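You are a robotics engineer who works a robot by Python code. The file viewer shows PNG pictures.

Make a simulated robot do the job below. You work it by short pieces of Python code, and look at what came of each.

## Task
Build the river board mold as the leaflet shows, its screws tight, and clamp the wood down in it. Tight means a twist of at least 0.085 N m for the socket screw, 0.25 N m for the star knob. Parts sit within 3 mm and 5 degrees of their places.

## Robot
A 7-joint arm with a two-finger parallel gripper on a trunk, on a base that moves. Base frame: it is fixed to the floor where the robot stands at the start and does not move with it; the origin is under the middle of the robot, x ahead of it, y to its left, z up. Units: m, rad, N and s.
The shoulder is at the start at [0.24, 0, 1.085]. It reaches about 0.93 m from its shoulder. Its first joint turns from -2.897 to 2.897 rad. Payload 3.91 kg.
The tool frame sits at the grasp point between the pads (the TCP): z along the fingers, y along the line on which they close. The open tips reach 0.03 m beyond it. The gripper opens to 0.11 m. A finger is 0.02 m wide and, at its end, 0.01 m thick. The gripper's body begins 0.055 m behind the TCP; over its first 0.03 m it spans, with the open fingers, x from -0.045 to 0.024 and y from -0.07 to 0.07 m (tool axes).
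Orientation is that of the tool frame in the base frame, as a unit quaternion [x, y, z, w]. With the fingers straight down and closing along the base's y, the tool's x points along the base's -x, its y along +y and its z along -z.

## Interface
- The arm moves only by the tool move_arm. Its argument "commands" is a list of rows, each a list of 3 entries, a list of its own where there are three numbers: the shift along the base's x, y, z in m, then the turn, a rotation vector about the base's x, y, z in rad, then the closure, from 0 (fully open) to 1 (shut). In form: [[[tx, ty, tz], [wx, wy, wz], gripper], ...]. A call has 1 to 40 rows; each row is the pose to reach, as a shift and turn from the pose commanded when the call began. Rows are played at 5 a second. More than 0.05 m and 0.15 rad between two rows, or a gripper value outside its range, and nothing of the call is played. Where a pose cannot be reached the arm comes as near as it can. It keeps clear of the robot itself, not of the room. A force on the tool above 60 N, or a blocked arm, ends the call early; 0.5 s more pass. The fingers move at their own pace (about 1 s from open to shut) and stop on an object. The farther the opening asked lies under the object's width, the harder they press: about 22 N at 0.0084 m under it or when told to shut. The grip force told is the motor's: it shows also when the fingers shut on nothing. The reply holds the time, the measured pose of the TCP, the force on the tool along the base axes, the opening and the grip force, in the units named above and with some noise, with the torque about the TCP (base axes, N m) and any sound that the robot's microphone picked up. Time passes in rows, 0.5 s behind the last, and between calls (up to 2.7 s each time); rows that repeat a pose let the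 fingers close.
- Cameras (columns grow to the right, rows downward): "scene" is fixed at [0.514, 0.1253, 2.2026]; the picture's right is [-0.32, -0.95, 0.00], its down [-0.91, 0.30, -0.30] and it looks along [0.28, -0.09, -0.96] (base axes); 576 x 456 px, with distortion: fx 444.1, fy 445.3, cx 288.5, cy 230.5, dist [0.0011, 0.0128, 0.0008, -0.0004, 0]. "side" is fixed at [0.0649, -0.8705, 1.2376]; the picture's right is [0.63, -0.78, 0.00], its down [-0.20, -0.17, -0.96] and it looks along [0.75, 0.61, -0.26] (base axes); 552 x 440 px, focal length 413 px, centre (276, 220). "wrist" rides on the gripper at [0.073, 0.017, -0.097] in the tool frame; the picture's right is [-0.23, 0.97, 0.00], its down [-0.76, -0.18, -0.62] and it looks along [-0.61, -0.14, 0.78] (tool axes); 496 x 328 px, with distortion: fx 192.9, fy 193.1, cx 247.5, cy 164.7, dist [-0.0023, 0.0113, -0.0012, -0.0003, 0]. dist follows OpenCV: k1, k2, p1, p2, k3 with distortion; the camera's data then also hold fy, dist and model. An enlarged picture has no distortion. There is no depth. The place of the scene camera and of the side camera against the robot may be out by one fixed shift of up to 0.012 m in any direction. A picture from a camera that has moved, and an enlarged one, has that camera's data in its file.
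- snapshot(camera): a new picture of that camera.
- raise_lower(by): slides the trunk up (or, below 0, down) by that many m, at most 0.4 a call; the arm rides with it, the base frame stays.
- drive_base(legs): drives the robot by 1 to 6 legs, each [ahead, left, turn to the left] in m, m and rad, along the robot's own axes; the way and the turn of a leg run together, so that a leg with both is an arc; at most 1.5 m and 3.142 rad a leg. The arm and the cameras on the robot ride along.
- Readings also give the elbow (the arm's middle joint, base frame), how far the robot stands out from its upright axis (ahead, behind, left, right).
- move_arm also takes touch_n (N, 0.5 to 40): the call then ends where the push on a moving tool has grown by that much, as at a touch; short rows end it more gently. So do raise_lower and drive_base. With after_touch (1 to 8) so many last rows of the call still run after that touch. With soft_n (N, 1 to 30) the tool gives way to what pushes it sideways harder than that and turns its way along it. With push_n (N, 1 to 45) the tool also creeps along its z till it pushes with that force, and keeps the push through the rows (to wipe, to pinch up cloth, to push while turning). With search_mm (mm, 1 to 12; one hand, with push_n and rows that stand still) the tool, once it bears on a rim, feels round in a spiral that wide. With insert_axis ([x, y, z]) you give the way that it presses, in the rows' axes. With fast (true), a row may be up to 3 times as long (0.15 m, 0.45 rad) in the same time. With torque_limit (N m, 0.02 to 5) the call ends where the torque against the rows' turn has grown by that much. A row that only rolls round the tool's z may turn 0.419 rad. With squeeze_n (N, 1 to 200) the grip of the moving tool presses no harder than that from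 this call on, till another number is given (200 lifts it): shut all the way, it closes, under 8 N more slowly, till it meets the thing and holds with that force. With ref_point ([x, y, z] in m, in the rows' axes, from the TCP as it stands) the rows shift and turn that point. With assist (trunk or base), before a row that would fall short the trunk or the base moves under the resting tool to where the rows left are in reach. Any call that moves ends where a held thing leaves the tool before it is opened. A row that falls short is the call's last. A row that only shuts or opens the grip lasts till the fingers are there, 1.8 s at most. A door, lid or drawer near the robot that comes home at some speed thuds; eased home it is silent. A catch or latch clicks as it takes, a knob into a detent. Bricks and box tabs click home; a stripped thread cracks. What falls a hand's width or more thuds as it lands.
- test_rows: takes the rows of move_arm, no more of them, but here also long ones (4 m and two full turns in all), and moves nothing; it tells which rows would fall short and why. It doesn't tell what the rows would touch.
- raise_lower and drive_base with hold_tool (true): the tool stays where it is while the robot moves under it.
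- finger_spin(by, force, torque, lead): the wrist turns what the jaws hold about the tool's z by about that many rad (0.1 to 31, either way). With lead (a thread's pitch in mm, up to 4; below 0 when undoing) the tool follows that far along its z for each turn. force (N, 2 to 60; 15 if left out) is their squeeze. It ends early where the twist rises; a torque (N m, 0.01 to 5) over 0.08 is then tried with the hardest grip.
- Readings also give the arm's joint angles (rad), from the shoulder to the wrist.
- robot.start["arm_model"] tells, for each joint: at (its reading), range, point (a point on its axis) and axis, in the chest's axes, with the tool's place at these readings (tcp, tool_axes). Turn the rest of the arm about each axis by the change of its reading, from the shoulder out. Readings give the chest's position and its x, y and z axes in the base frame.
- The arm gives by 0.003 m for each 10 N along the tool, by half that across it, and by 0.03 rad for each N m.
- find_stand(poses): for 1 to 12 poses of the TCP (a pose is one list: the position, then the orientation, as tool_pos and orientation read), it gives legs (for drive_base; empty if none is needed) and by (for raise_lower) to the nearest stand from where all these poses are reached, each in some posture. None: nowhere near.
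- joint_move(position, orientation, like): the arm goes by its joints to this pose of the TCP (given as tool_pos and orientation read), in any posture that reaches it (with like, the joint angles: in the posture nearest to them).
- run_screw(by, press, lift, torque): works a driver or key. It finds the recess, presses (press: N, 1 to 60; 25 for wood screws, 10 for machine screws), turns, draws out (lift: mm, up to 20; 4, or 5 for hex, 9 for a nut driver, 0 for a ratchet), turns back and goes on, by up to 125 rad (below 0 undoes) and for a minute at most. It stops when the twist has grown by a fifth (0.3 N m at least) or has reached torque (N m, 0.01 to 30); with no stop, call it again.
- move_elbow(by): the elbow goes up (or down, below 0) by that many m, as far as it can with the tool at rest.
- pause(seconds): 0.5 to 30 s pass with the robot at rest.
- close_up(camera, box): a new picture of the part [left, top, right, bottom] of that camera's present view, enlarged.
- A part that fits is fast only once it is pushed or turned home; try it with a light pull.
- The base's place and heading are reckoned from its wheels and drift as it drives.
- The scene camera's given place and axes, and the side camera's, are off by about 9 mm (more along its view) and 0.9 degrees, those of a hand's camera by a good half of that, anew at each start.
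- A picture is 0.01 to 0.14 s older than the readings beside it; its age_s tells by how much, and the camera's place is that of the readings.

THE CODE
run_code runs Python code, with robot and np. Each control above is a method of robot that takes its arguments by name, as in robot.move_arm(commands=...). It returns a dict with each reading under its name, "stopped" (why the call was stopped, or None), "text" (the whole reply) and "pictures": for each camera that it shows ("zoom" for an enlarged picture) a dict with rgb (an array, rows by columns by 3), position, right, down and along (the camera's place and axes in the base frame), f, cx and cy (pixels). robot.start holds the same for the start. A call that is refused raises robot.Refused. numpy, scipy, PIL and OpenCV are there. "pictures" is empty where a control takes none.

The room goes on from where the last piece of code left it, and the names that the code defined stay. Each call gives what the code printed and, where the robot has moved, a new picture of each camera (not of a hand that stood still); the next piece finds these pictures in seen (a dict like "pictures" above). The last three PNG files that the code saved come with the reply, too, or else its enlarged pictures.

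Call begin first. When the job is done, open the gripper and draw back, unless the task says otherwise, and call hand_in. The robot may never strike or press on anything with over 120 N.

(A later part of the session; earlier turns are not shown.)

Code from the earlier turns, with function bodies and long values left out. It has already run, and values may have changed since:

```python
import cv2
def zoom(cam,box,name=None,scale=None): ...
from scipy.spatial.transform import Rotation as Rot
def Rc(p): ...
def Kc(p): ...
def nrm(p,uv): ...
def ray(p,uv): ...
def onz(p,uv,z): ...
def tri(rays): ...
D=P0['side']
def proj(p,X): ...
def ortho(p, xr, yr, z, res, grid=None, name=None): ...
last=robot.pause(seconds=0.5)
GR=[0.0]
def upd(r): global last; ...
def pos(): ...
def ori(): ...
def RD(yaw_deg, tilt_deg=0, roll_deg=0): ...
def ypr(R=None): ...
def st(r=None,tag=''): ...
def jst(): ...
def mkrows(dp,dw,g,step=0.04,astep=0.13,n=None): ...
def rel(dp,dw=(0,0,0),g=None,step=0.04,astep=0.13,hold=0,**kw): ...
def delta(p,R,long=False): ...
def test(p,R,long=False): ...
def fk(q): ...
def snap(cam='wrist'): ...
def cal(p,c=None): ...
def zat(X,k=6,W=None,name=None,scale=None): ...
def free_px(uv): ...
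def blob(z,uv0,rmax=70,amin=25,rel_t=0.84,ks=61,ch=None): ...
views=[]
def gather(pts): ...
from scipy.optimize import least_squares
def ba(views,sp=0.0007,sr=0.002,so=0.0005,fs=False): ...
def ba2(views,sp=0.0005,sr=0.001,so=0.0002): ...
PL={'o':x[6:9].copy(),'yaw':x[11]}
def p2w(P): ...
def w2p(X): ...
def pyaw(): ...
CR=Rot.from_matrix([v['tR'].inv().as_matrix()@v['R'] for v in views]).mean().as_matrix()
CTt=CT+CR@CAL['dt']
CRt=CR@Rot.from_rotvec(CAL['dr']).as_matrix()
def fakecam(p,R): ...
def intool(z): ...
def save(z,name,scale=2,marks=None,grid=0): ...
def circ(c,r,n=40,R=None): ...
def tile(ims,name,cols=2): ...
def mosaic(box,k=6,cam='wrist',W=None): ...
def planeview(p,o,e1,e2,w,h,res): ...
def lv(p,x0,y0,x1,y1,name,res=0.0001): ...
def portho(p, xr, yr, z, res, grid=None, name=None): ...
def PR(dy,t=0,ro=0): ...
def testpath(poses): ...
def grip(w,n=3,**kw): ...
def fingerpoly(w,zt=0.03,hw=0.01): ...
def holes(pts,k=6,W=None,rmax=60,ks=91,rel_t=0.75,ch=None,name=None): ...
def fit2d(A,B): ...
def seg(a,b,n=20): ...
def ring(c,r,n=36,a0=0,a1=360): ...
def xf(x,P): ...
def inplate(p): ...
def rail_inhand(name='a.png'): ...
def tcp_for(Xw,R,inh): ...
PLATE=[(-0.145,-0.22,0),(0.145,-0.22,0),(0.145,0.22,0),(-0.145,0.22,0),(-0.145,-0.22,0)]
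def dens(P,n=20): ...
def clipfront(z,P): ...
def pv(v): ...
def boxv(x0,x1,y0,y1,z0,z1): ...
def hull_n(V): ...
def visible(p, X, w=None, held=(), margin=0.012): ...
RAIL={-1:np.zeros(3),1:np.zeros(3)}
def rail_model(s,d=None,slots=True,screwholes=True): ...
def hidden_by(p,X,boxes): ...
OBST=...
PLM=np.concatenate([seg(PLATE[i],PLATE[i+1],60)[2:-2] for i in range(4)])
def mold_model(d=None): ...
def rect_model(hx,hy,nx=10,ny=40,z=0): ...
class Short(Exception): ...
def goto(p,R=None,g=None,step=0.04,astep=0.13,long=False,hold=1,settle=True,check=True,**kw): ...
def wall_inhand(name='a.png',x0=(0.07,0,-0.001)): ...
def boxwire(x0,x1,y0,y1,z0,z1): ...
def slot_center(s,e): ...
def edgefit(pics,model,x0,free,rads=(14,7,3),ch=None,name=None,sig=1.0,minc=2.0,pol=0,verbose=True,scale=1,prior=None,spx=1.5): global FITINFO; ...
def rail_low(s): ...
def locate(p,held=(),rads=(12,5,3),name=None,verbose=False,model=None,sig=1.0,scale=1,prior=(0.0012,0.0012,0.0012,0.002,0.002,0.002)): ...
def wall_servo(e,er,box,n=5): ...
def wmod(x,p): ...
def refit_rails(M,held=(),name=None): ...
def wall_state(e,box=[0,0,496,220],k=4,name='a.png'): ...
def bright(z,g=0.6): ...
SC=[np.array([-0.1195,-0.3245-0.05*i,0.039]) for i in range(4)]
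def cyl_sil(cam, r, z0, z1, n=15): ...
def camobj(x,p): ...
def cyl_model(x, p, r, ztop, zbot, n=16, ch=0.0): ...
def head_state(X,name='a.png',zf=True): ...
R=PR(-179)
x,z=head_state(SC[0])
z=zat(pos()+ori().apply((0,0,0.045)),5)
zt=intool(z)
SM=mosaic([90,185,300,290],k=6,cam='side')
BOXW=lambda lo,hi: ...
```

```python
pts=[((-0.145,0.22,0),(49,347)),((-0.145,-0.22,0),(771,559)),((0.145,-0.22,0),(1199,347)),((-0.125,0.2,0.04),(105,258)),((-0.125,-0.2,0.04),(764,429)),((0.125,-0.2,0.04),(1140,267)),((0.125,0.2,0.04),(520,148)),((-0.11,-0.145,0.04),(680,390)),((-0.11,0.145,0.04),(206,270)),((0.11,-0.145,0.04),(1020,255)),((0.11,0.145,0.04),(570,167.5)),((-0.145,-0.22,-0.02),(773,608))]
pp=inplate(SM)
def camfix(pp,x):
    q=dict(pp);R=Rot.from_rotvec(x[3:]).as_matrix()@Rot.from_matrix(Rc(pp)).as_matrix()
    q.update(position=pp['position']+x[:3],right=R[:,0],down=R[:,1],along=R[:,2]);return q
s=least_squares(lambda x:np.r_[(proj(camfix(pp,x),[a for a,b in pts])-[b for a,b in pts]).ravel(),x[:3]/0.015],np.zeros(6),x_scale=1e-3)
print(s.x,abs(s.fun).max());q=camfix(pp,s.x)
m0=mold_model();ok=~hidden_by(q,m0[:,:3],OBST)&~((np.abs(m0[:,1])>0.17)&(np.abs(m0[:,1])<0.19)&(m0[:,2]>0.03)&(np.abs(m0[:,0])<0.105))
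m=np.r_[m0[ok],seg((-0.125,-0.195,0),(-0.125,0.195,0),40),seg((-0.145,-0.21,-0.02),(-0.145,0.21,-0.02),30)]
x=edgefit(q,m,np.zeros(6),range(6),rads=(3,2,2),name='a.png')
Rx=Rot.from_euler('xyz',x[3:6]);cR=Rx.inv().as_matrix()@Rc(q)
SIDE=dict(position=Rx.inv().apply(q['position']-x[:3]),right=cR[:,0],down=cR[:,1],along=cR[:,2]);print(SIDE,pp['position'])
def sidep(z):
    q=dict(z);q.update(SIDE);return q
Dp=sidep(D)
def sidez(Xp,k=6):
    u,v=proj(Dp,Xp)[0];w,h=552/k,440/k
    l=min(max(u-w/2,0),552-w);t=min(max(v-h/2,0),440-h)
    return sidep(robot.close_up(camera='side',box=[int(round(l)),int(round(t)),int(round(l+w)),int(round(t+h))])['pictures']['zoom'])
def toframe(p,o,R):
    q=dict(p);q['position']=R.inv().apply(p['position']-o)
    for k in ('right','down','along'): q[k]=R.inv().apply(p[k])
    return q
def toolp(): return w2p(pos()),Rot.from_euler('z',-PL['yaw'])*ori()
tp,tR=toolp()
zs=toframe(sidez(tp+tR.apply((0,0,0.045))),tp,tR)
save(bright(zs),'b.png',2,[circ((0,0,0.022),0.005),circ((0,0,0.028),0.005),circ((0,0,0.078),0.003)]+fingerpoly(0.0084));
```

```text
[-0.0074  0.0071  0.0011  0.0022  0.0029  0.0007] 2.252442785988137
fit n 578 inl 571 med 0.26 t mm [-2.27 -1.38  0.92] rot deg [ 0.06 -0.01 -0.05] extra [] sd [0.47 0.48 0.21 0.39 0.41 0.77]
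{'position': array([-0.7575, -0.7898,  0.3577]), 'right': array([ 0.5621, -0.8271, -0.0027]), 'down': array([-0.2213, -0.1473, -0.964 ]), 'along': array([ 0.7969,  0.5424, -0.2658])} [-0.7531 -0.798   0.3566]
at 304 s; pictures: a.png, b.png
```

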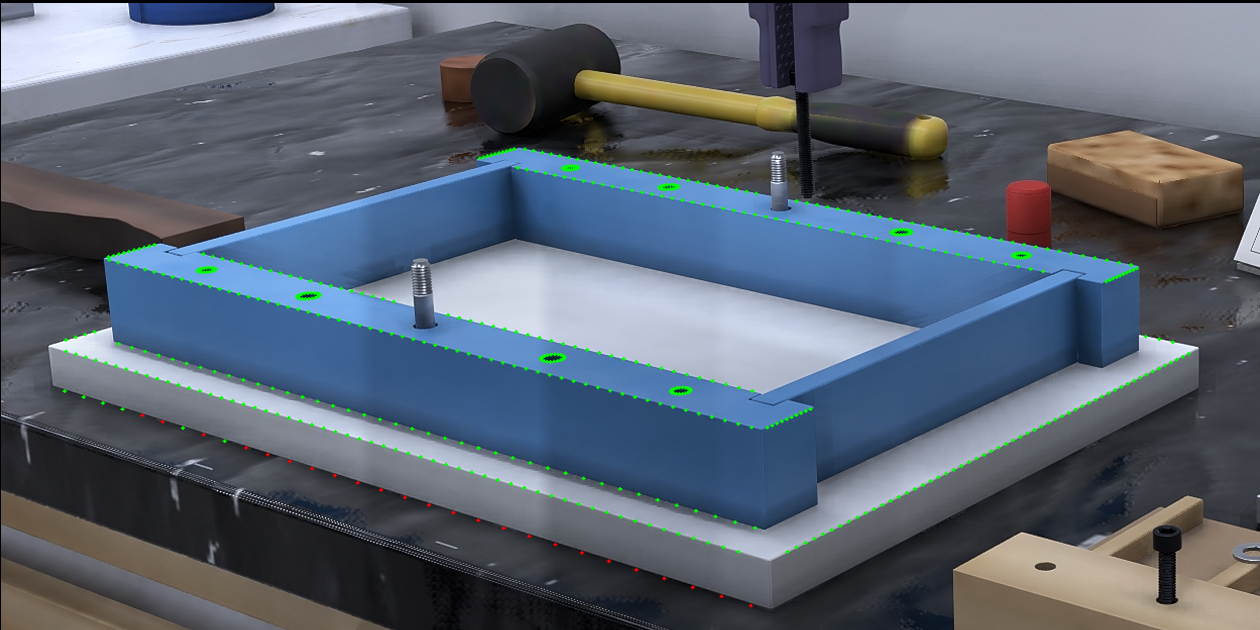

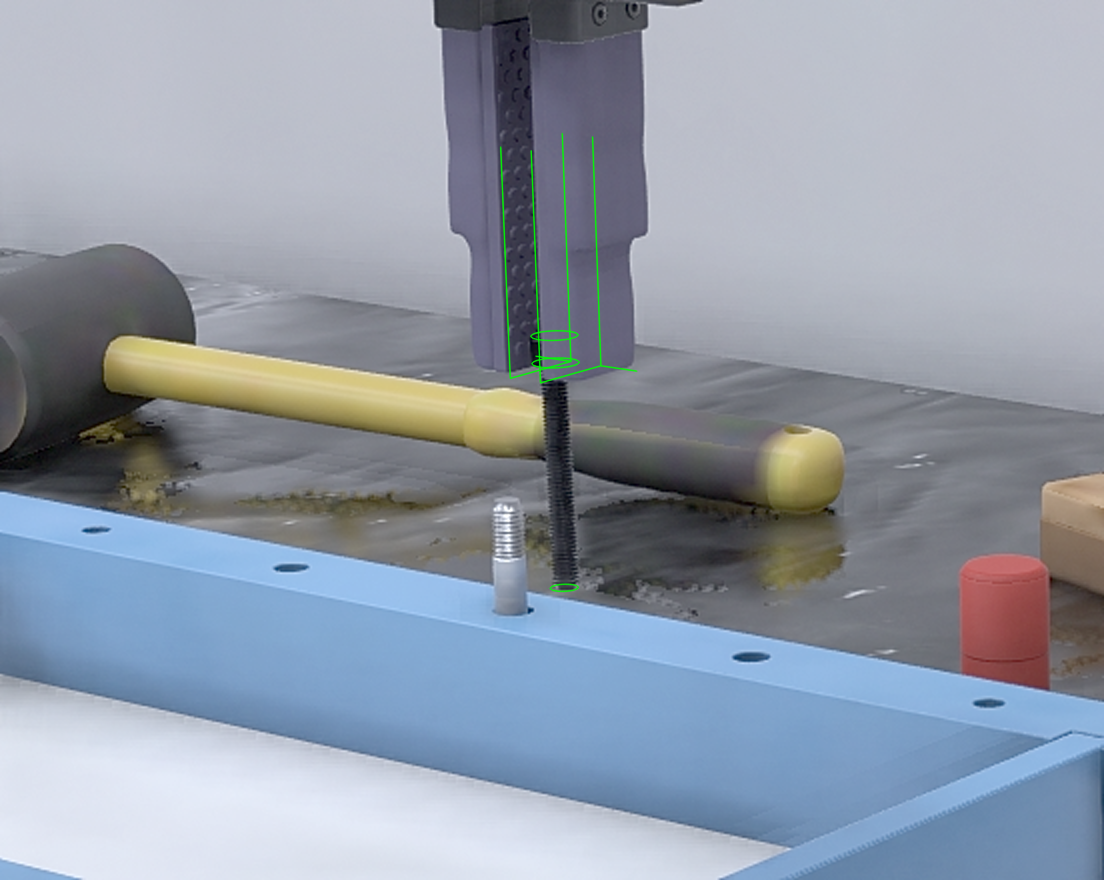

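```python
def screw_model(x,p):
    cam=camobj(x,p)
    s,a,b=cyl_sil(cam,0.00297,0.021,0.054,20)
    return np.r_[s,ring((0,0,0.0553),0.00293,14,a-75,a+75),ring((0,0,0.0003),0.0049,12,a+180-40,a+180+40),ring((0,0,0.0057),0.0049,8,a-55,a-40),ring((0,0,0.0057),0.0049,8,a-30,a+30)]
def screw_inhand(z0=0.022,name='a.png'):
    z=intool(zat(pos()+ori().apply((0,0,0.045)),6))
    x=edgefit(bright(z),screw_model,[0,0,z0,0,0,0],[0,1,2,3,4],rads=(16,8,3),name=name,scale=2,prior=[0.002,0.0005,0.0007,0.04,0.04,1])
    print('tip in tool',xf(x,[0,0,0.056])*1e3);return x
xs=screw_inhand()
def hole_p(s,e):
    d=RAIL[s];return Rot.from_euler('z',d[2]).apply([0,e*0.145,0.04])+(s*0.11+d[0],d[1],0)
def screw_pose(s,e,yaw,h):
    R=PR(yaw)*Rot.from_euler('xyz',xs[3:6]).inv()
    c=0.5*hole_p(s,e)+0.5*np.array([s*0.11,e*0.145,0.04])
    return tcp_for(p2w(c+(0,0,h)),R,xf(xs,[0,0,0.056])),R
def tip_state(s,e,name='b.png'):
    H=hole_p(s,e);z=zat(p2w(H),6);tp,tR=toolp();tip=tp+tR.apply(xf(xs,[0,0,0.056]))
    pp=inplate(z);a=np.degrees(np.arctan2(*(pp['position']-H)[1::-1]))
    x=edgefit(pp,ring((0,0,0),0.00365,30,a-110,a+110),np.r_[H,0,0,0],[0,1],rads=(12,5,3),verbose=False,pol=0,name=None)
    er=tip-x[:3]
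    zs=sidez(H+(0,0,0.02))
    tile([save(bright(pp),None,2,[circ(x[:3],0.00365),circ(tip,0.003),circ((tip[0],tip[1],0.04),0.003)]),save(bright(zs),None,1.5,[circ(H,0.00365),circ(tip,0.003)])],name,2)
    print('hole seen at',((x[:3]-H)*1e3).round(2),FITINFO['inl'],'tip-hole mm',(er*1e3).round(2));return er
p,R=screw_pose(1,-1,-179,0.02);goto(p,R)
p,R=screw_pose(1,-1,-179,0.004);goto(p,R,step=0.005);st()
er=tip_state(1,-1)
```

```text
fit n 81 inl 81 med 0.22 t mm [-0.21 -0.19 21.82] rot deg [-1.44 -0.49  0.  ] extra [] sd [0.33 0.1  0.52 2.22 2.86]
tip in tool [-0.6906  1.218  77.7985]
 t 306.9 pos [0.8703, -0.147, 1.0] ypr [-173.93   -0.78   -1.68] F [-0.13, -0.13, 0.1] T [0.01, 0.01, -0.03] open 0.0084 gf 22.3 | stop: None 
hole seen at [-1.03  0.67  0.  ] 18 tip-hole mm [ 2.66 -1.14  1.23]
at 307 s; pictures: scene, wrist, side, a.png, b.png
```

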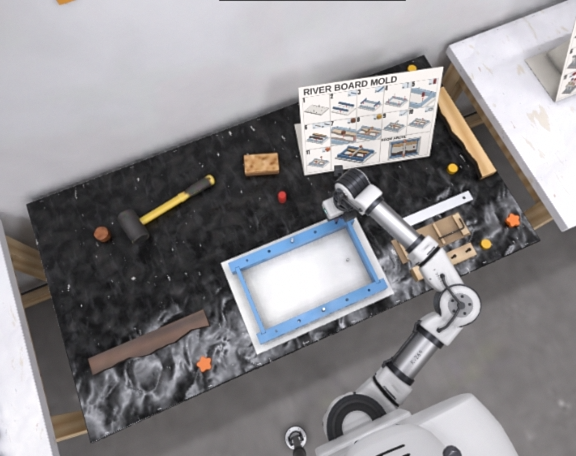

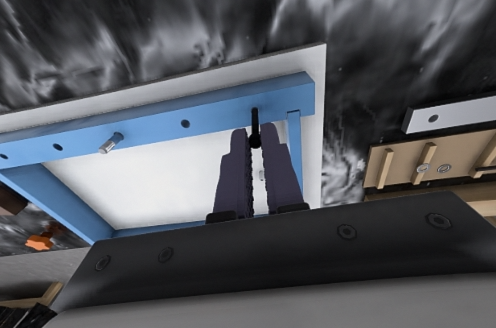

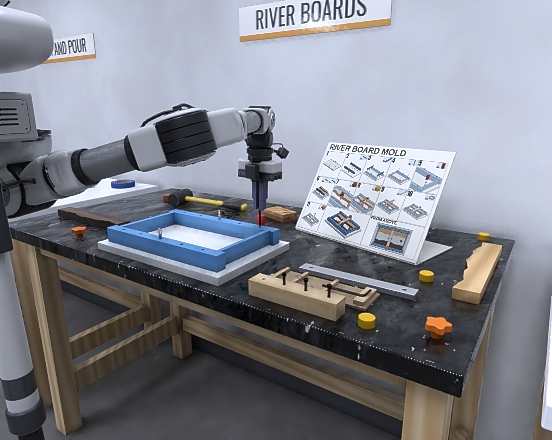

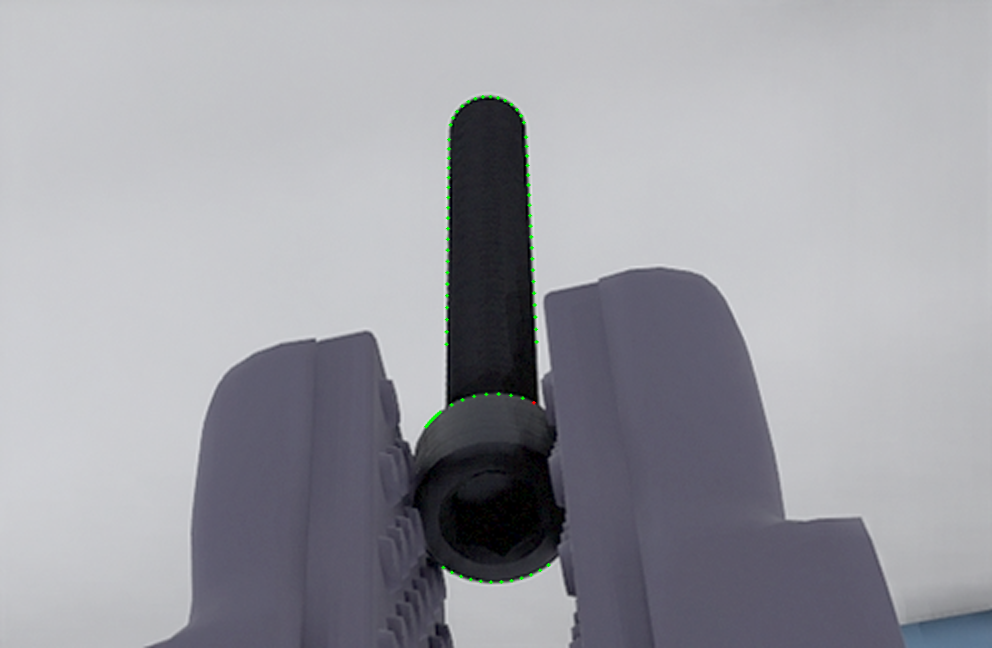

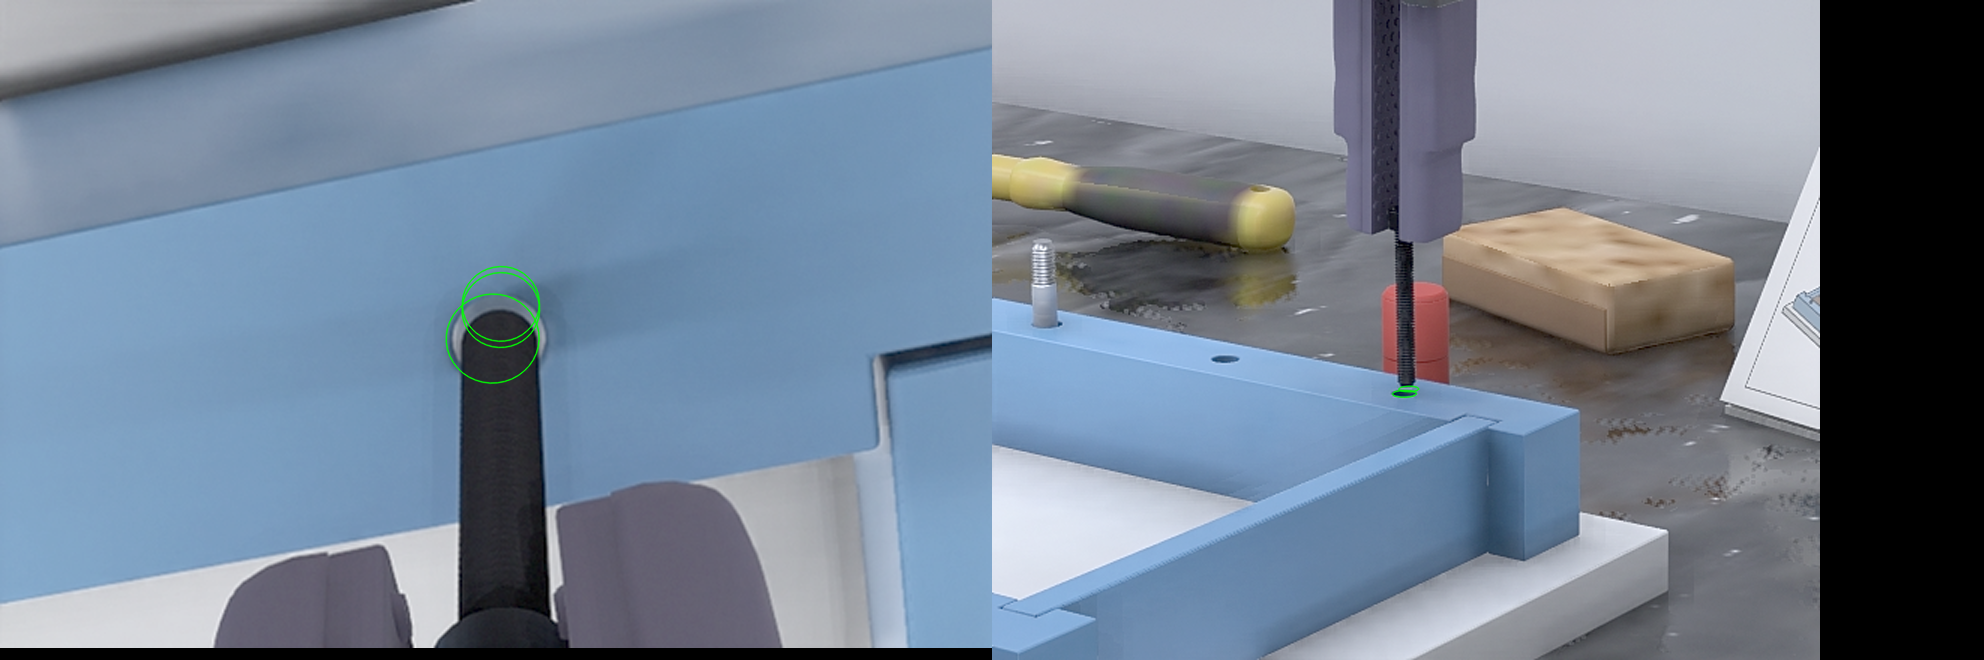

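```python
d=np.array([v['tR'].inv().apply(v['p']-v['tp']) for v in views]);print((d*1e3).round(1))
W=snap();print('now',ori().inv().apply(W['position']-pos())*1e3,np.degrees((Rot.from_matrix(ori().inv().as_matrix()@Rc(W)@CR.T)).as_rotvec()))
xs2=screw_inhand(0.0218)
```

```text
[[ 72.1  17.  -98.9]
 [ 73.3  16.9 -97.7]
 [ 72.4  16.3 -98.1]
 [ 73.   17.3 -99.2]
 [ 72.3  17.  -98.6]
 [ 74.7  16.6 -98.9]
 [ 73.5  16.6 -97.7]
 [ 73.1  16.2 -97.9]
 [ 73.2  16.5 -97.2]
 [ 73.3  16.8 -98.4]
 [ 72.2  17.4 -97.6]
 [ 72.5  17.4 -98. ]
 [ 73.7  18.5 -99.8]
 [ 72.9  17.4 -98.6]
 [ 73.9  17.3 -97.8]
 [ 72.6  17.9 -98.8]
 [ 73.1  17.8 -97.7]
 [ 72.9  17.9 -97.4]]
now [ 70.8242  17.0575 -99.0904] [0.1587 0.0046 0.0021]
fit n 80 inl 80 med 0.2 t mm [-0.25 -0.18 21.9 ] rot deg [-1.43 -0.43  0.  ] extra [] sd [0.32 0.1  0.51 2.16 2.8 ]
tip in tool [-0.6665  1.2244 77.8835]
at 307 s; pictures: a.png
```

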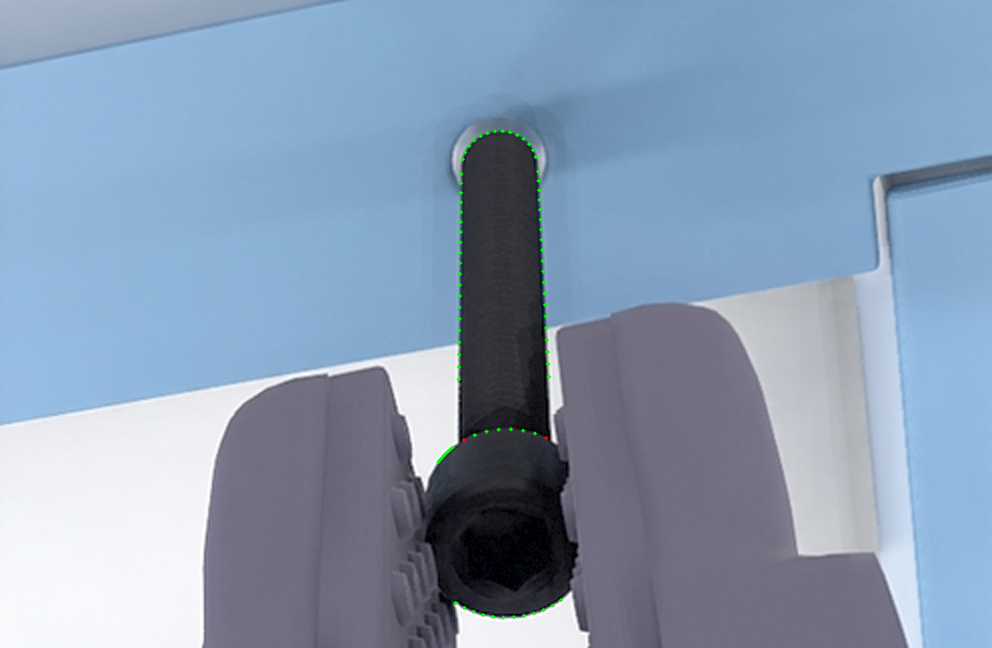

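```python
def tool_from(p):
    tR=Rot.from_matrix(Rc(p)@CRt.T);return p['position']-tR.apply(CTt),tR
def campose():
    return tool_from(cal(snap()))
def delta(p,R,long=False):
    cp,cR=campose();cp=0.7*cp+0.3*pos()
    dp=np.zeros(3) if p is None else np.array(p,float)-cp
    dw=np.zeros(3) if R is None else (R*cR.inv()).as_rotvec()
    if long:
        a=np.linalg.norm(dw);dw=dw/a*(a-2*np.pi)
    return dp,dw
def tip_state(s,e,name='b.png'):
    H=hole_p(s,e);M=mosaic([150,50,360,170],k=4)
    held=[np.r_[xf(xs,boxv(-0.003,0.003,-0.003,0.003,0,0.056)),xf(xs,boxv(-0.005,0.005,-0.005,0.005,0,0.006))]]
    tp,tR,q=locate(M,held=held,rads=(10,4,3),prior=(0.0007,0.0007,0.0007,0.0015,0.0015,0.0015));n0=dict(FITINFO)
    tip=tp+tR.apply(xf(xs,[0,0,0.056]));er=tip-H
    zs=sidez(H+(0,0,0.02));z=zat(p2w(H),6);z=dict(z);z.update({k:q[k] for k in ('position','right','down','along')})
    tile([save(bright(z),None,1.5,[circ(H,0.00365),circ(tip,0.003)]),save(bright(zs),None,1.5,[circ(H,0.00365),circ(tip,0.003)])],name,2)
    print(n0['n'],n0['inl'],(n0['sd'][:3]*1e3).round(2),'tip-hole mm',(er*1e3).round(2));return er
er=tip_state(1,-1)
```

```text
112 107 [0.15 0.17 0.2 ] tip-hole mm [ 0.87 -0.36  2.37]
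at 307 s; pictures: b.png
```

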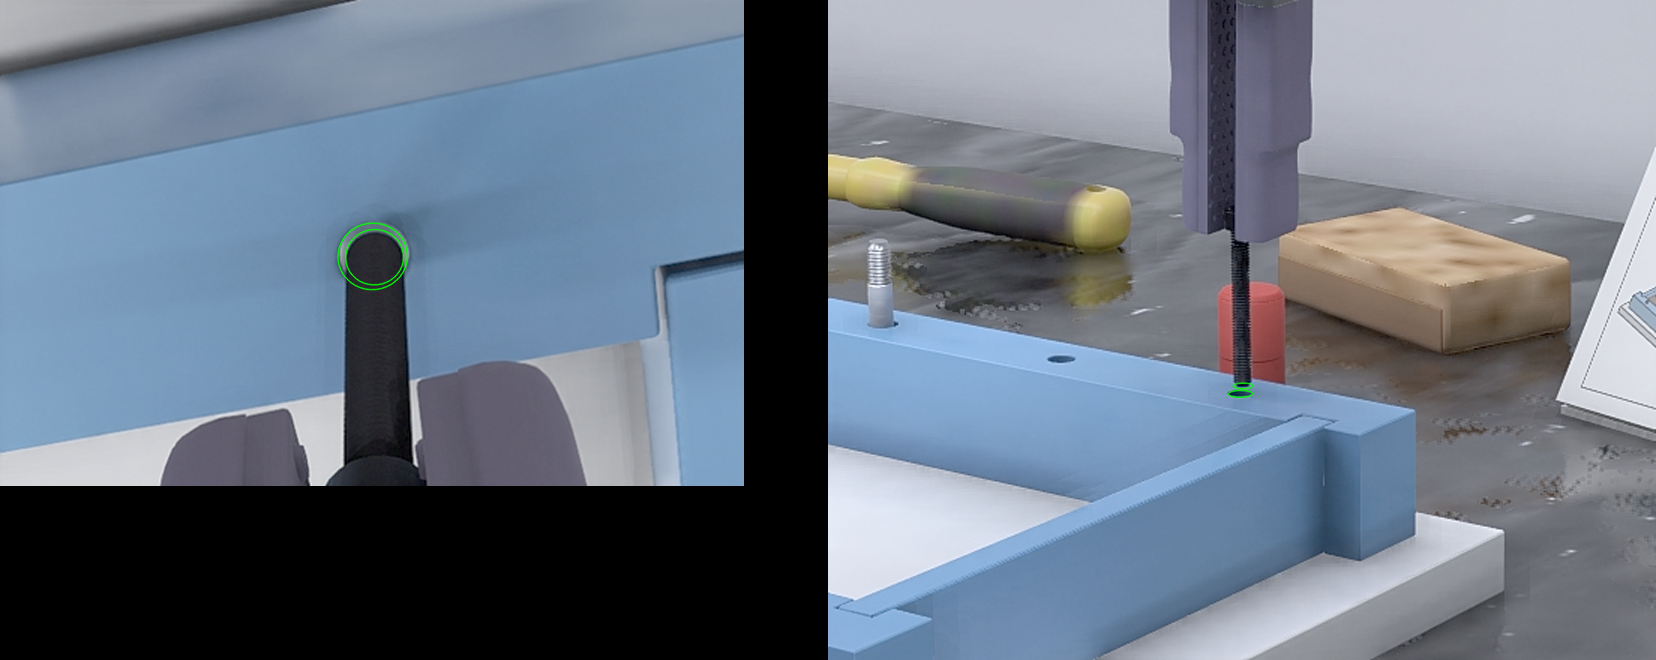

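```python
rel(pv((-0.0008,0.0004,0)),hold=1)
r=rel((0,0,-0.010),step=0.001,touch_n=2.5);st()
if not r['stopped']:
    r=rel((0,0,-0.040),step=0.002,touch_n=4);st()
upd(robot.pause(seconds=0.5));st()
tp,tR=tool_from(inplate(cal(snap())));print('tip',(tp+tR.apply(xf(xs,[0,0,0.056])))*1e3)
save(bright(sidez(hole_p(1,-1)+(0,0,0.02))),'b.png',2);
```

```text
t 309.6 pos [0.8677, -0.1465, 0.9913] ypr [-173.93   -0.89   -1.67] F [-0.5, -0.8, -0.4] T [0.01, -0.01, -0.02] open 0.0084 gf 22.7 | stop: None 
 t 314.4 pos [0.8676, -0.1454, 0.9539] ypr [-173.93   -0.9    -1.79] F [0.0, 0.6, 0.8] T [-0.01, -0.02, -0.02] open 0.0084 gf 21.7 | stop: stopped in row 20: the force on the tool changed by as much as was asked; the commanded pose now lies on the row's line, as far along as the tool got 
 t 314.9 pos [0.8676, -0.1454, 0.9539] ypr [-173.93   -0.9    -1.79] F [1.12, 1.79, 0.14] T [0.02, -0.02, -0.02] open 0.0084 gf 22.3 | stop: None 
tip [ 110.0558 -145.7992   -5.6791]
at 315 s; pictures: scene, wrist, side, b.png
```

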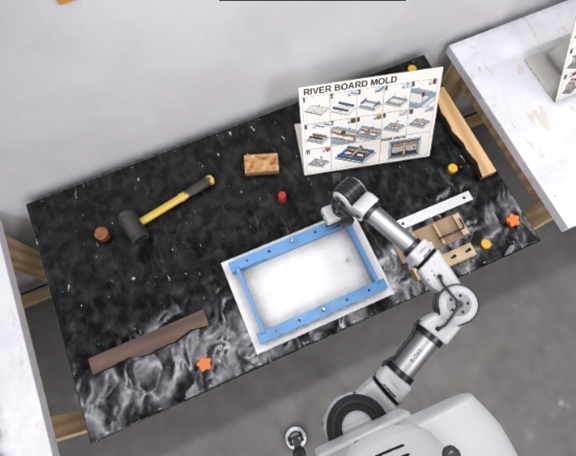

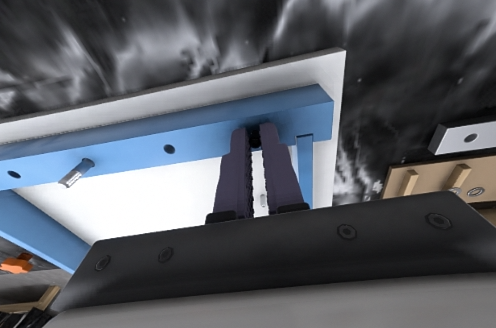

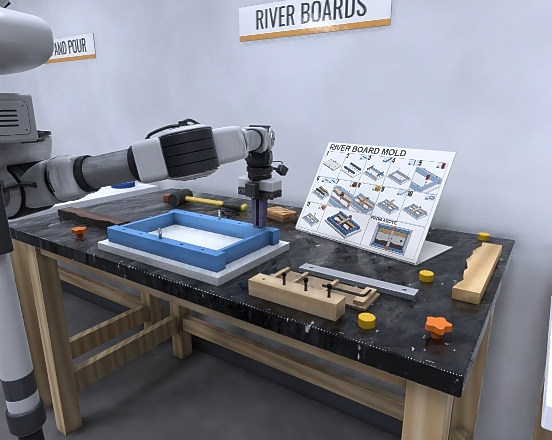

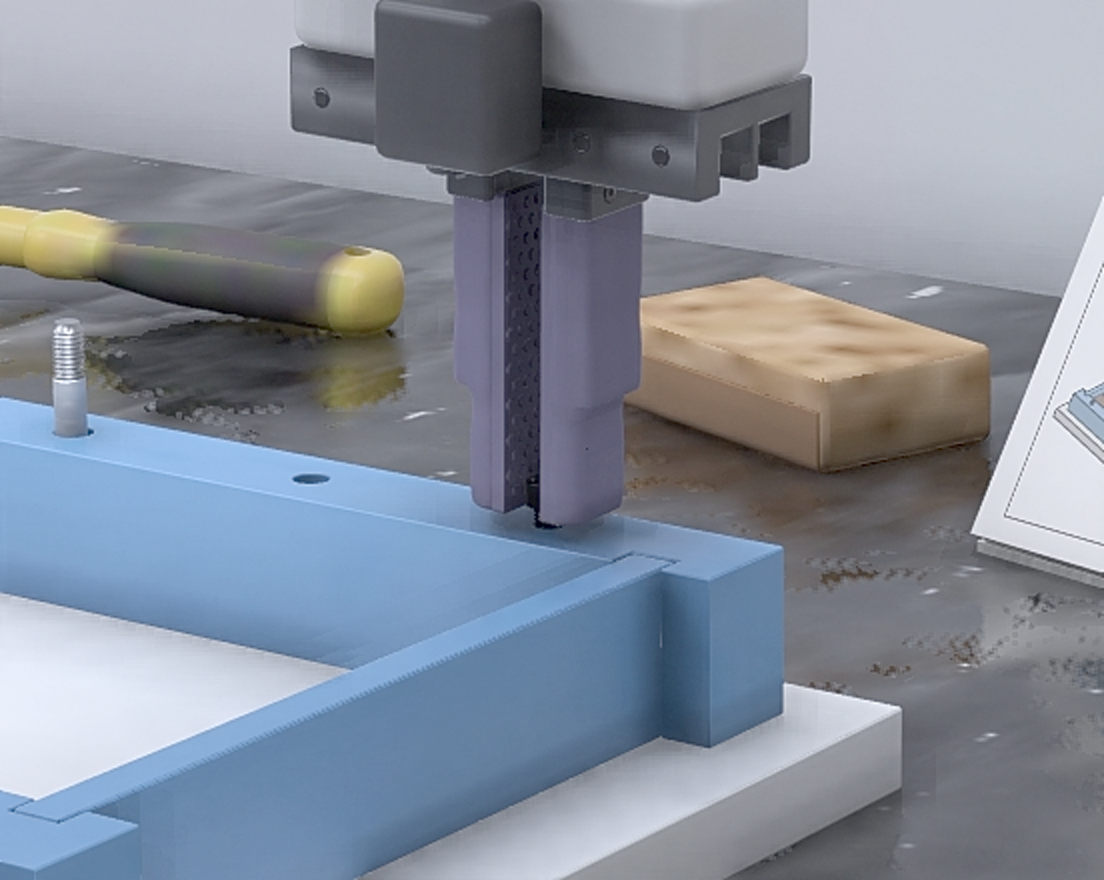

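```python
grip(0.02);st()
H=hole_p(1,-1)
goto(p2w(H+(0,0,0.034)),PR(-179),step=0.003);st()
def truepose(box=[130,50,380,175],k=4,name=None,held=()):
    M=mosaic(box,k=k)
    tp,tR,q=locate(M,held=held,rads=(10,4,3),prior=(0.0007,0.0007,0.0007,0.0015,0.0015,0.0015),name=name)
    return tp,tR,q
SCREWED=[]
def mold_model(d=None):
    m=np.r_[PLM,rail_model(-1,None if d is None else d[:3]),rail_model(1,None if d is None else d[3:6])]
    return m
OBST.append(((0.104,-0.151,0.04),(0.116,-0.139,0.051)))
tp,tR,q=truepose(name='a.png');print(FITINFO,tp*1e3,ypr(tR))
r=rel((0,0,-0.007),step=0.0005,touch_n=3);st();upd(robot.pause(seconds=0.5));st()
tp,tR,q=truepose();print(FITINFO,tp*1e3,ypr(tR),'reading',w2p(pos())*1e3)
save(bright(sidez(hole_p(1,-1)+(0,0,0.02))),'b.png',2);
```

```text
t 316.1 pos [0.8678, -0.1485, 0.9537] ypr [-173.93   -0.65   -1.34] F [0.63, 0.78, 0.2] T [0.03, 0.02, 0.03] open 0.0194 gf 0.0 | stop: None 
 t 317.1 pos [0.8687, -0.1465, 0.9552] ypr [-174.16   -0.25   -0.33] F [0.29, 0.05, -0.19] T [-0.01, 0.0, 0.02] open 0.0194 gf 0.1 | stop: None 
{'n': 118, 'inl': 108, 'sd': array([0.0001, 0.0001, 0.0001, 0.0012, 0.0013, 0.0009])} [ 110.334  -144.9101   74.3963] [-179.1616   -0.0654   -0.1147]
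 t 320.7 pos [0.8691, -0.1457, 0.9507] ypr [-174.16   -0.25   -0.33] F [-1.1, -0.6, 0.5] T [0.0, 0.01, 0.0] open 0.0194 gf 0.1 | stop: stopped in row 14: the force on the tool changed by as much as was asked; the commanded pose now lies on the row's line, as far along as the tool got 
 t 321.2 pos [0.8691, -0.1458, 0.9507] ypr [-174.16   -0.25   -0.33] F [-0.09, -0.37, 0.07] T [0.0, 0.01, -0.02] open 0.0194 gf 0.0 | stop: None 
{'n': 114, 'inl': 107, 'sd': array([0.0001, 0.0001, 0.0001, 0.0011, 0.0013, 0.0009])} [ 110.598  -144.9353   69.2769] [-179.135    -0.0863   -0.0788] reading [ 110.6889 -145.5199   69.7283]
at 321 s; pictures: scene, wrist, side, a.png, b.png
```

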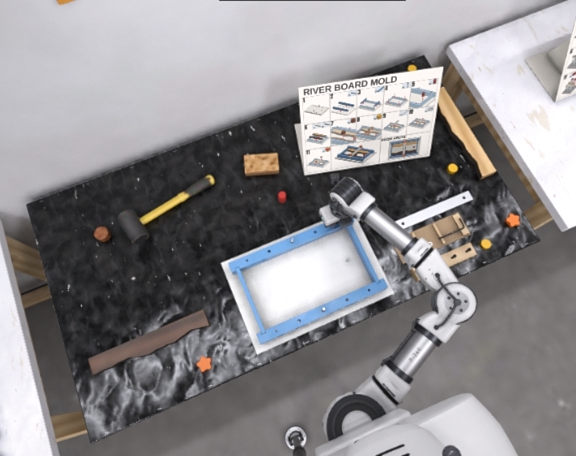

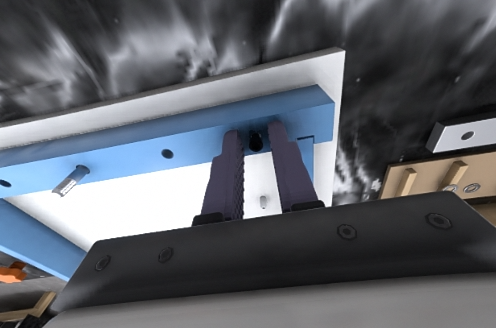

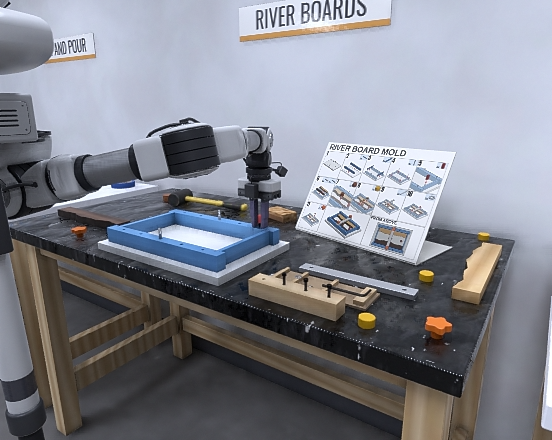

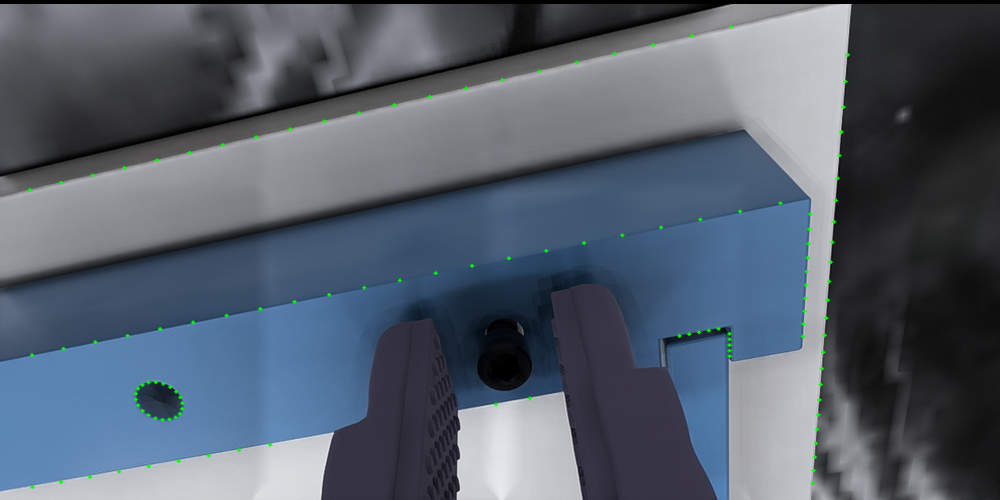

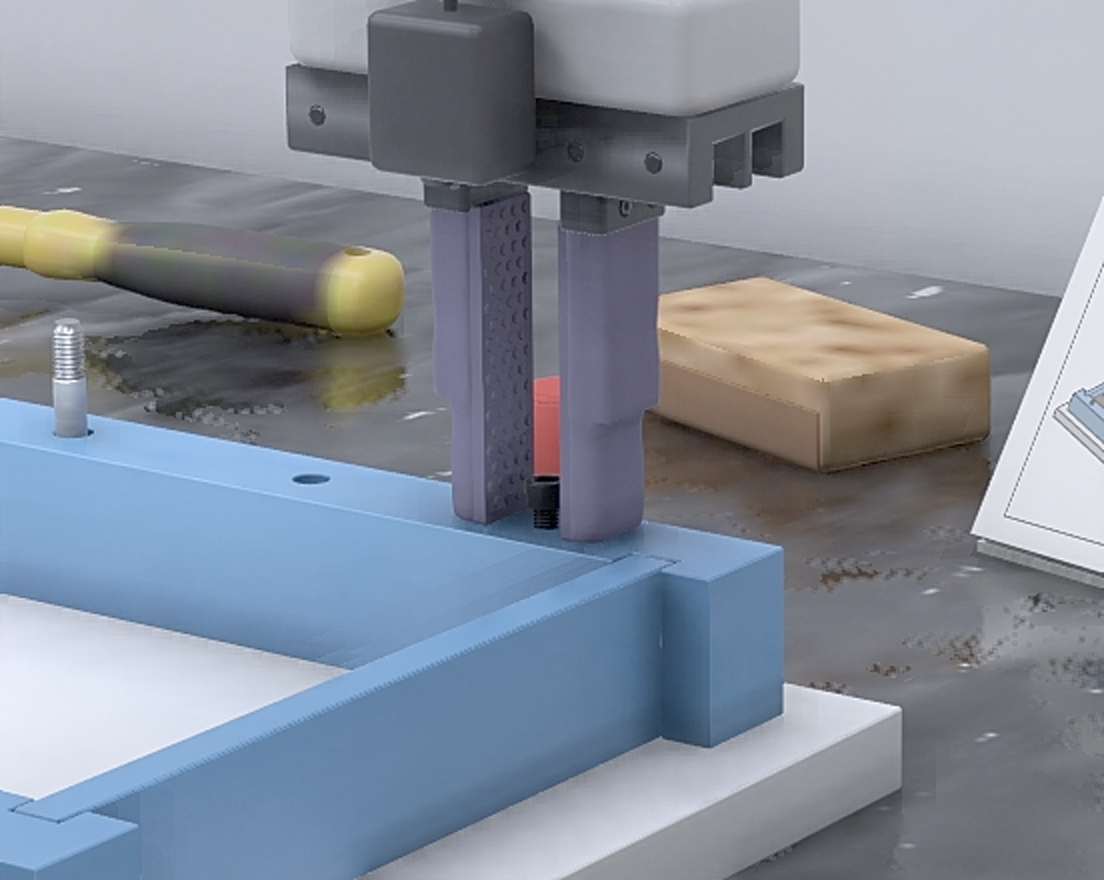

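```python
ZTIP=0.0293
def servo(target,tol=(0.0004,0.0004,0.0004),n=5,box=[130,50,380,175],held=(),verbose=True,k=4):
    for i in range(n+1):
        tp,tR,q=truepose(box,held=held,k=k);e=np.array(target)-tp
        if verbose: print('  servo err',(e*1e3).round(2),FITINFO['inl'],'/',FITINFO['n'],ypr(tR).round(2))
        if (abs(e)<tol).all() or i==n: return tp,tR,q
        assert np.linalg.norm(e)<0.008
        rel(pv(e*(1 if i==0 else 0.7)),hold=1);upd(robot.pause(seconds=0.5))
def head_h(s,e,name=None,h0=0.004):
    # height of the screw head's underside over the rail, from the side camera
    H=np.array([s*0.11,e*0.145,0.04]);z=sidez(H+(0,0,0.01));c=proj(z,H)[0]
    im=save(bright(z),None,4,[circ(H+(0,0,0.006),0.005),circ(H,0.00365)])
    c=(c*4).astype(int);return im[max(c[1]-220,0):c[1]+80,max(c[0]-200,0):c[0]+200]
rel((0,0,0.0058),hold=1)
tp,tR,q=servo((0.11,-0.145,0.0747),tol=(0.0006,0.0006,0.0005));jst()
i0=head_h(1,-1)
r=upd(robot.finger_spin(by=12.57,force=15,lead=1.0));print(r['text'])
i1=head_h(1,-1);tile([i0,i1],'a.png')
tp,tR,q=truepose();print(tp*1e3,ypr(tR))
```

```text
servo err [-0.26 -0.31 -0.88] 114 / 119 [-179.1    -0.12   -0.12]
  servo err [0.04 0.58 0.34] 113 / 117 [-179.06   -0.15   -0.09]
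q [1.241, 1.794, -1.588, 1.646, -1.346, 1.532, 0.379] elbow [0.5304, -0.2818, 1.1653] base [0.1231, 0.0062, 0.079] trunk [-0.6, 0.082]
time_s: 370.9
tool_pos: [0.868, -0.1463, 0.9542]
orientation: [0.999, 0.046, -0.003, -0.008]
contact_force: [0.0, 0.5, -0.2]
mean force: [0.02, 0.1, -0.1]
torque: [0.0, 0.02, 0.05]
opening: 0.0158
gripper_force: 0.0
joint angles: [1.23, 1.623, -1.443, 1.641, -1.494, 1.689, 0.408]
elbow: [0.5388, -0.2877, 1.1102]
trunk travel left (down, up): [-0.598, 0.084]
robot x, y, heading: [0.1231, 0.0062, 0.079]
stands out: [0.834, 0.34, 0.34, 0.389]
chest position: [0.261, 0.0159, 1.0884]
chest axes: [[0.9967, 0.0814, 0.0], [-0.0814, 0.9967, 0.0], [0.0, 0.0, 1.0]]
fingers rolled: 12.566
strokes: 6
[ 110.2862 -145.4046   72.8689] [-179.6682    0.1694   -0.7388]
at 371 s; pictures: scene, wrist, side, a.png
```

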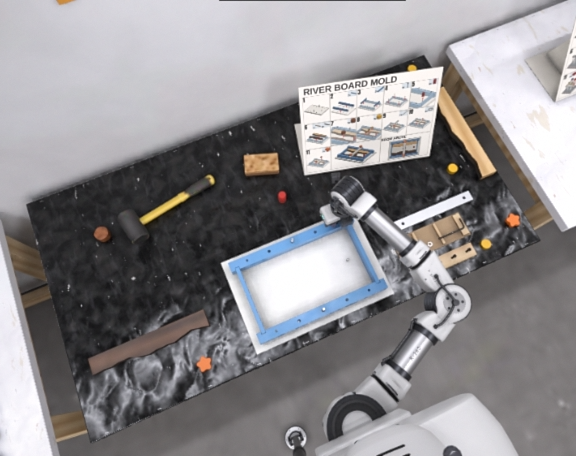

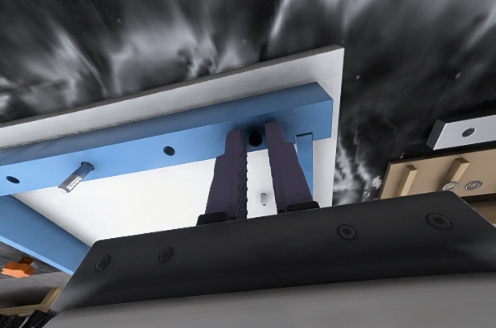

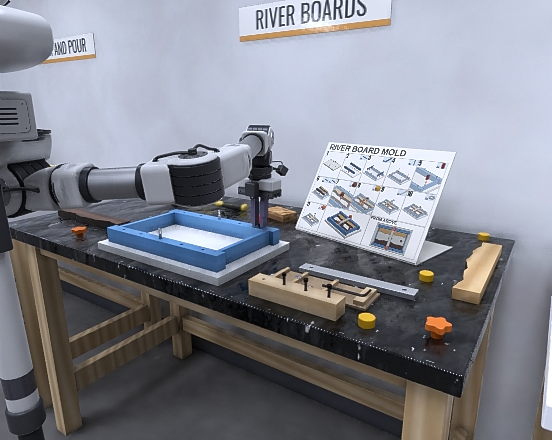

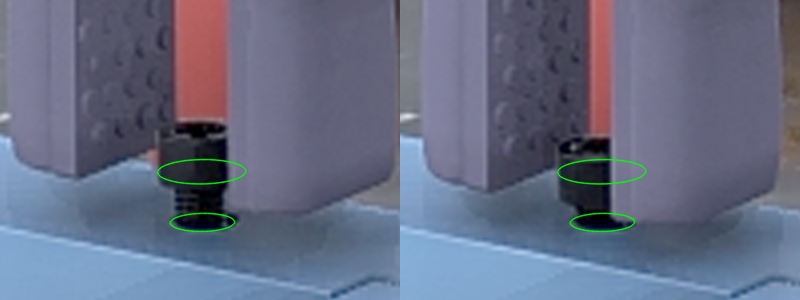

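```python
def level(yaw,tR):
    dw=(PR(yaw)*(Rot.from_euler('z',PL['yaw'])*tR).inv()).as_rotvec();dw[2]=0
    rel((0,0,0),dw,hold=1,ref_point=[0,0,-0.028]);upd(robot.pause(seconds=0.5))
level(-179,tR)
tp,tR,q=servo((0.11,-0.145,0.0731),tol=(0.0006,0.0006,0.0005));jst()
r=upd(robot.finger_spin(by=21,force=15,lead=1.0,torque=0.13));print(r['text'])
i1=head_h(1,-1);tile([i0,i1],'a.png')
tp,tR,q=truepose();print(tp*1e3,ypr(tR))
```

```text
servo err [-0.18  0.15  1.23] 110 / 117 [-179.67    0.03    0.1 ]
  servo err [ 0.71 -0.33 -0.84] 106 / 117 [-179.72    0.05    0.1 ]
  servo err [-0.32  0.02  0.26] 96 / 102 [-179.65    0.06    0.13]
q [1.23, 1.628, -1.447, 1.649, -1.504, 1.688, 0.415] elbow [0.5416, -0.2873, 1.1149] base [0.1231, 0.0062, 0.079] trunk [-0.603, 0.079]
time_s: 445.9
tool_pos: [0.8687, -0.1455, 0.9518]
orientation: [0.992, 0.128, -0.001, -0.001]
contact_force: [0.2, 0.1, 0.9]
mean force: [0.13, 0.01, 0.04]
torque: [-0.01, 0.02, 0.01]
opening: 0.0165
gripper_force: 0.1
joint angles: [1.236, 1.81, -1.621, 1.648, -1.333, 1.506, 0.222]
elbow: [0.5356, -0.2794, 1.1708]
trunk travel left (down, up): [-0.603, 0.079]
robot x, y, heading: [0.1231, 0.0062, 0.079]
stands out: [0.835, 0.34, 0.34, 0.39]
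chest position: [0.261, 0.0159, 1.0884]
chest axes: [[0.9967, 0.0814, 0.0], [-0.0814, 0.9967, 0.0], [0.0, 0.0, 1.0]]
fingers rolled: 18.431
strokes: 9
stopped: it turns too hard, or the strokes slip, at about 0.09 N m
[ 109.8872 -144.8699   69.8857] [-170.298     0.2053   -0.0568]
at 446 s; pictures: scene, wrist, side, a.png
```

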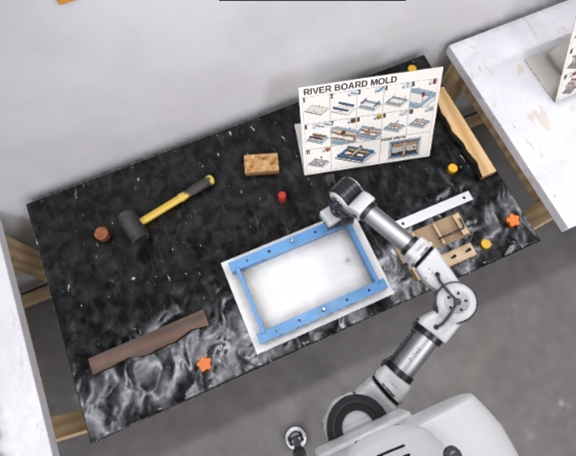

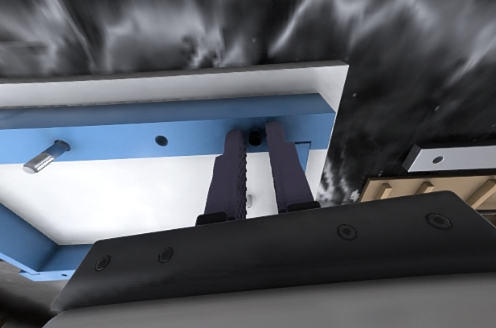

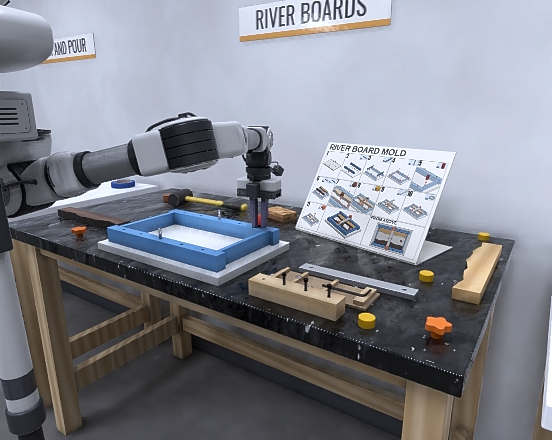

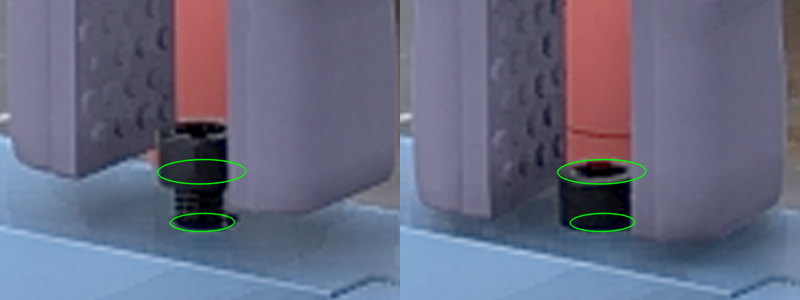

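```python
def tavg(n=12):
    T=[];F=[]
    for i in range(n):
        r=upd(robot.pause(seconds=0.5));T.append(r['torque']);F.append(r['mean force'])
    return np.mean(T,0),np.mean(F,0)
def sock(s,e,g=0.45):
    z=zat(p2w((s*0.11,e*0.145,0.046)),6)
    return cv2.resize(portho(bright(z,g),(s*0.11-0.008,s*0.11+0.008),(e*0.145-0.008,e*0.145+0.008),0.046,0.00005),None,fx=1,fy=1)
GR[0]=1-0.0165/0.11
k0=sock(1,-1)
T0,F0=tavg(12);print('base',T0,F0)
grip(0.0,4,squeeze_n=200);st();print(tavg(8))
for i in range(5):
    rel((0,0,0),(0,0,-0.1),astep=0.025);T,F=tavg(6);print(i,ypr().round(1),T,F,last['opening'],last['gripper_force'])
grip(0.018);k1=sock(1,-1);tile([k0,k1],'a.png')
```

```text
base [-0.0008 -0.0008  0.0025] [-0.0217 -0.0492 -0.0117]
 t 453.4 pos [0.8687, -0.1455, 0.9518] ypr [-165.3     0.1    -0.13] F [0.22, -0.08, -0.15] T [0.0, 0.02, -0.01] open 0.0082 gf 22.0 | stop: None 
(array([-0.0013,  0.01  ,  0.0088]), array([-0.0587, -0.1363, -0.1375]))
0 [-171.2   -0.    -0.1] [-0.0067 -0.0067  0.0167] [ 0.11    0.0183 -0.0583] 0.0083 22.3
1 [-176.9    0.1   -0.1] [0.0017 0.0033 0.01  ] [0.0433 0.0367 0.0367] 0.0082 21.8
2 [177.4   0.1   0. ] [0.0067 0.0017 0.005 ] [-0.2    -0.0333 -0.0533] 0.0089 22.2
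3 [171.9   0.1   0.1] [-0.0333  0.0067  0.0417] [-0.7683 -2.4417  0.04  ] 0.0089 22.2
4 [166.    0.1   0.1] [ 0.02   -0.0067  0.0233] [0.1233 0.1817 0.0183] 0.009 21.7
at 479 s; pictures: scene, wrist, side, a.png
```

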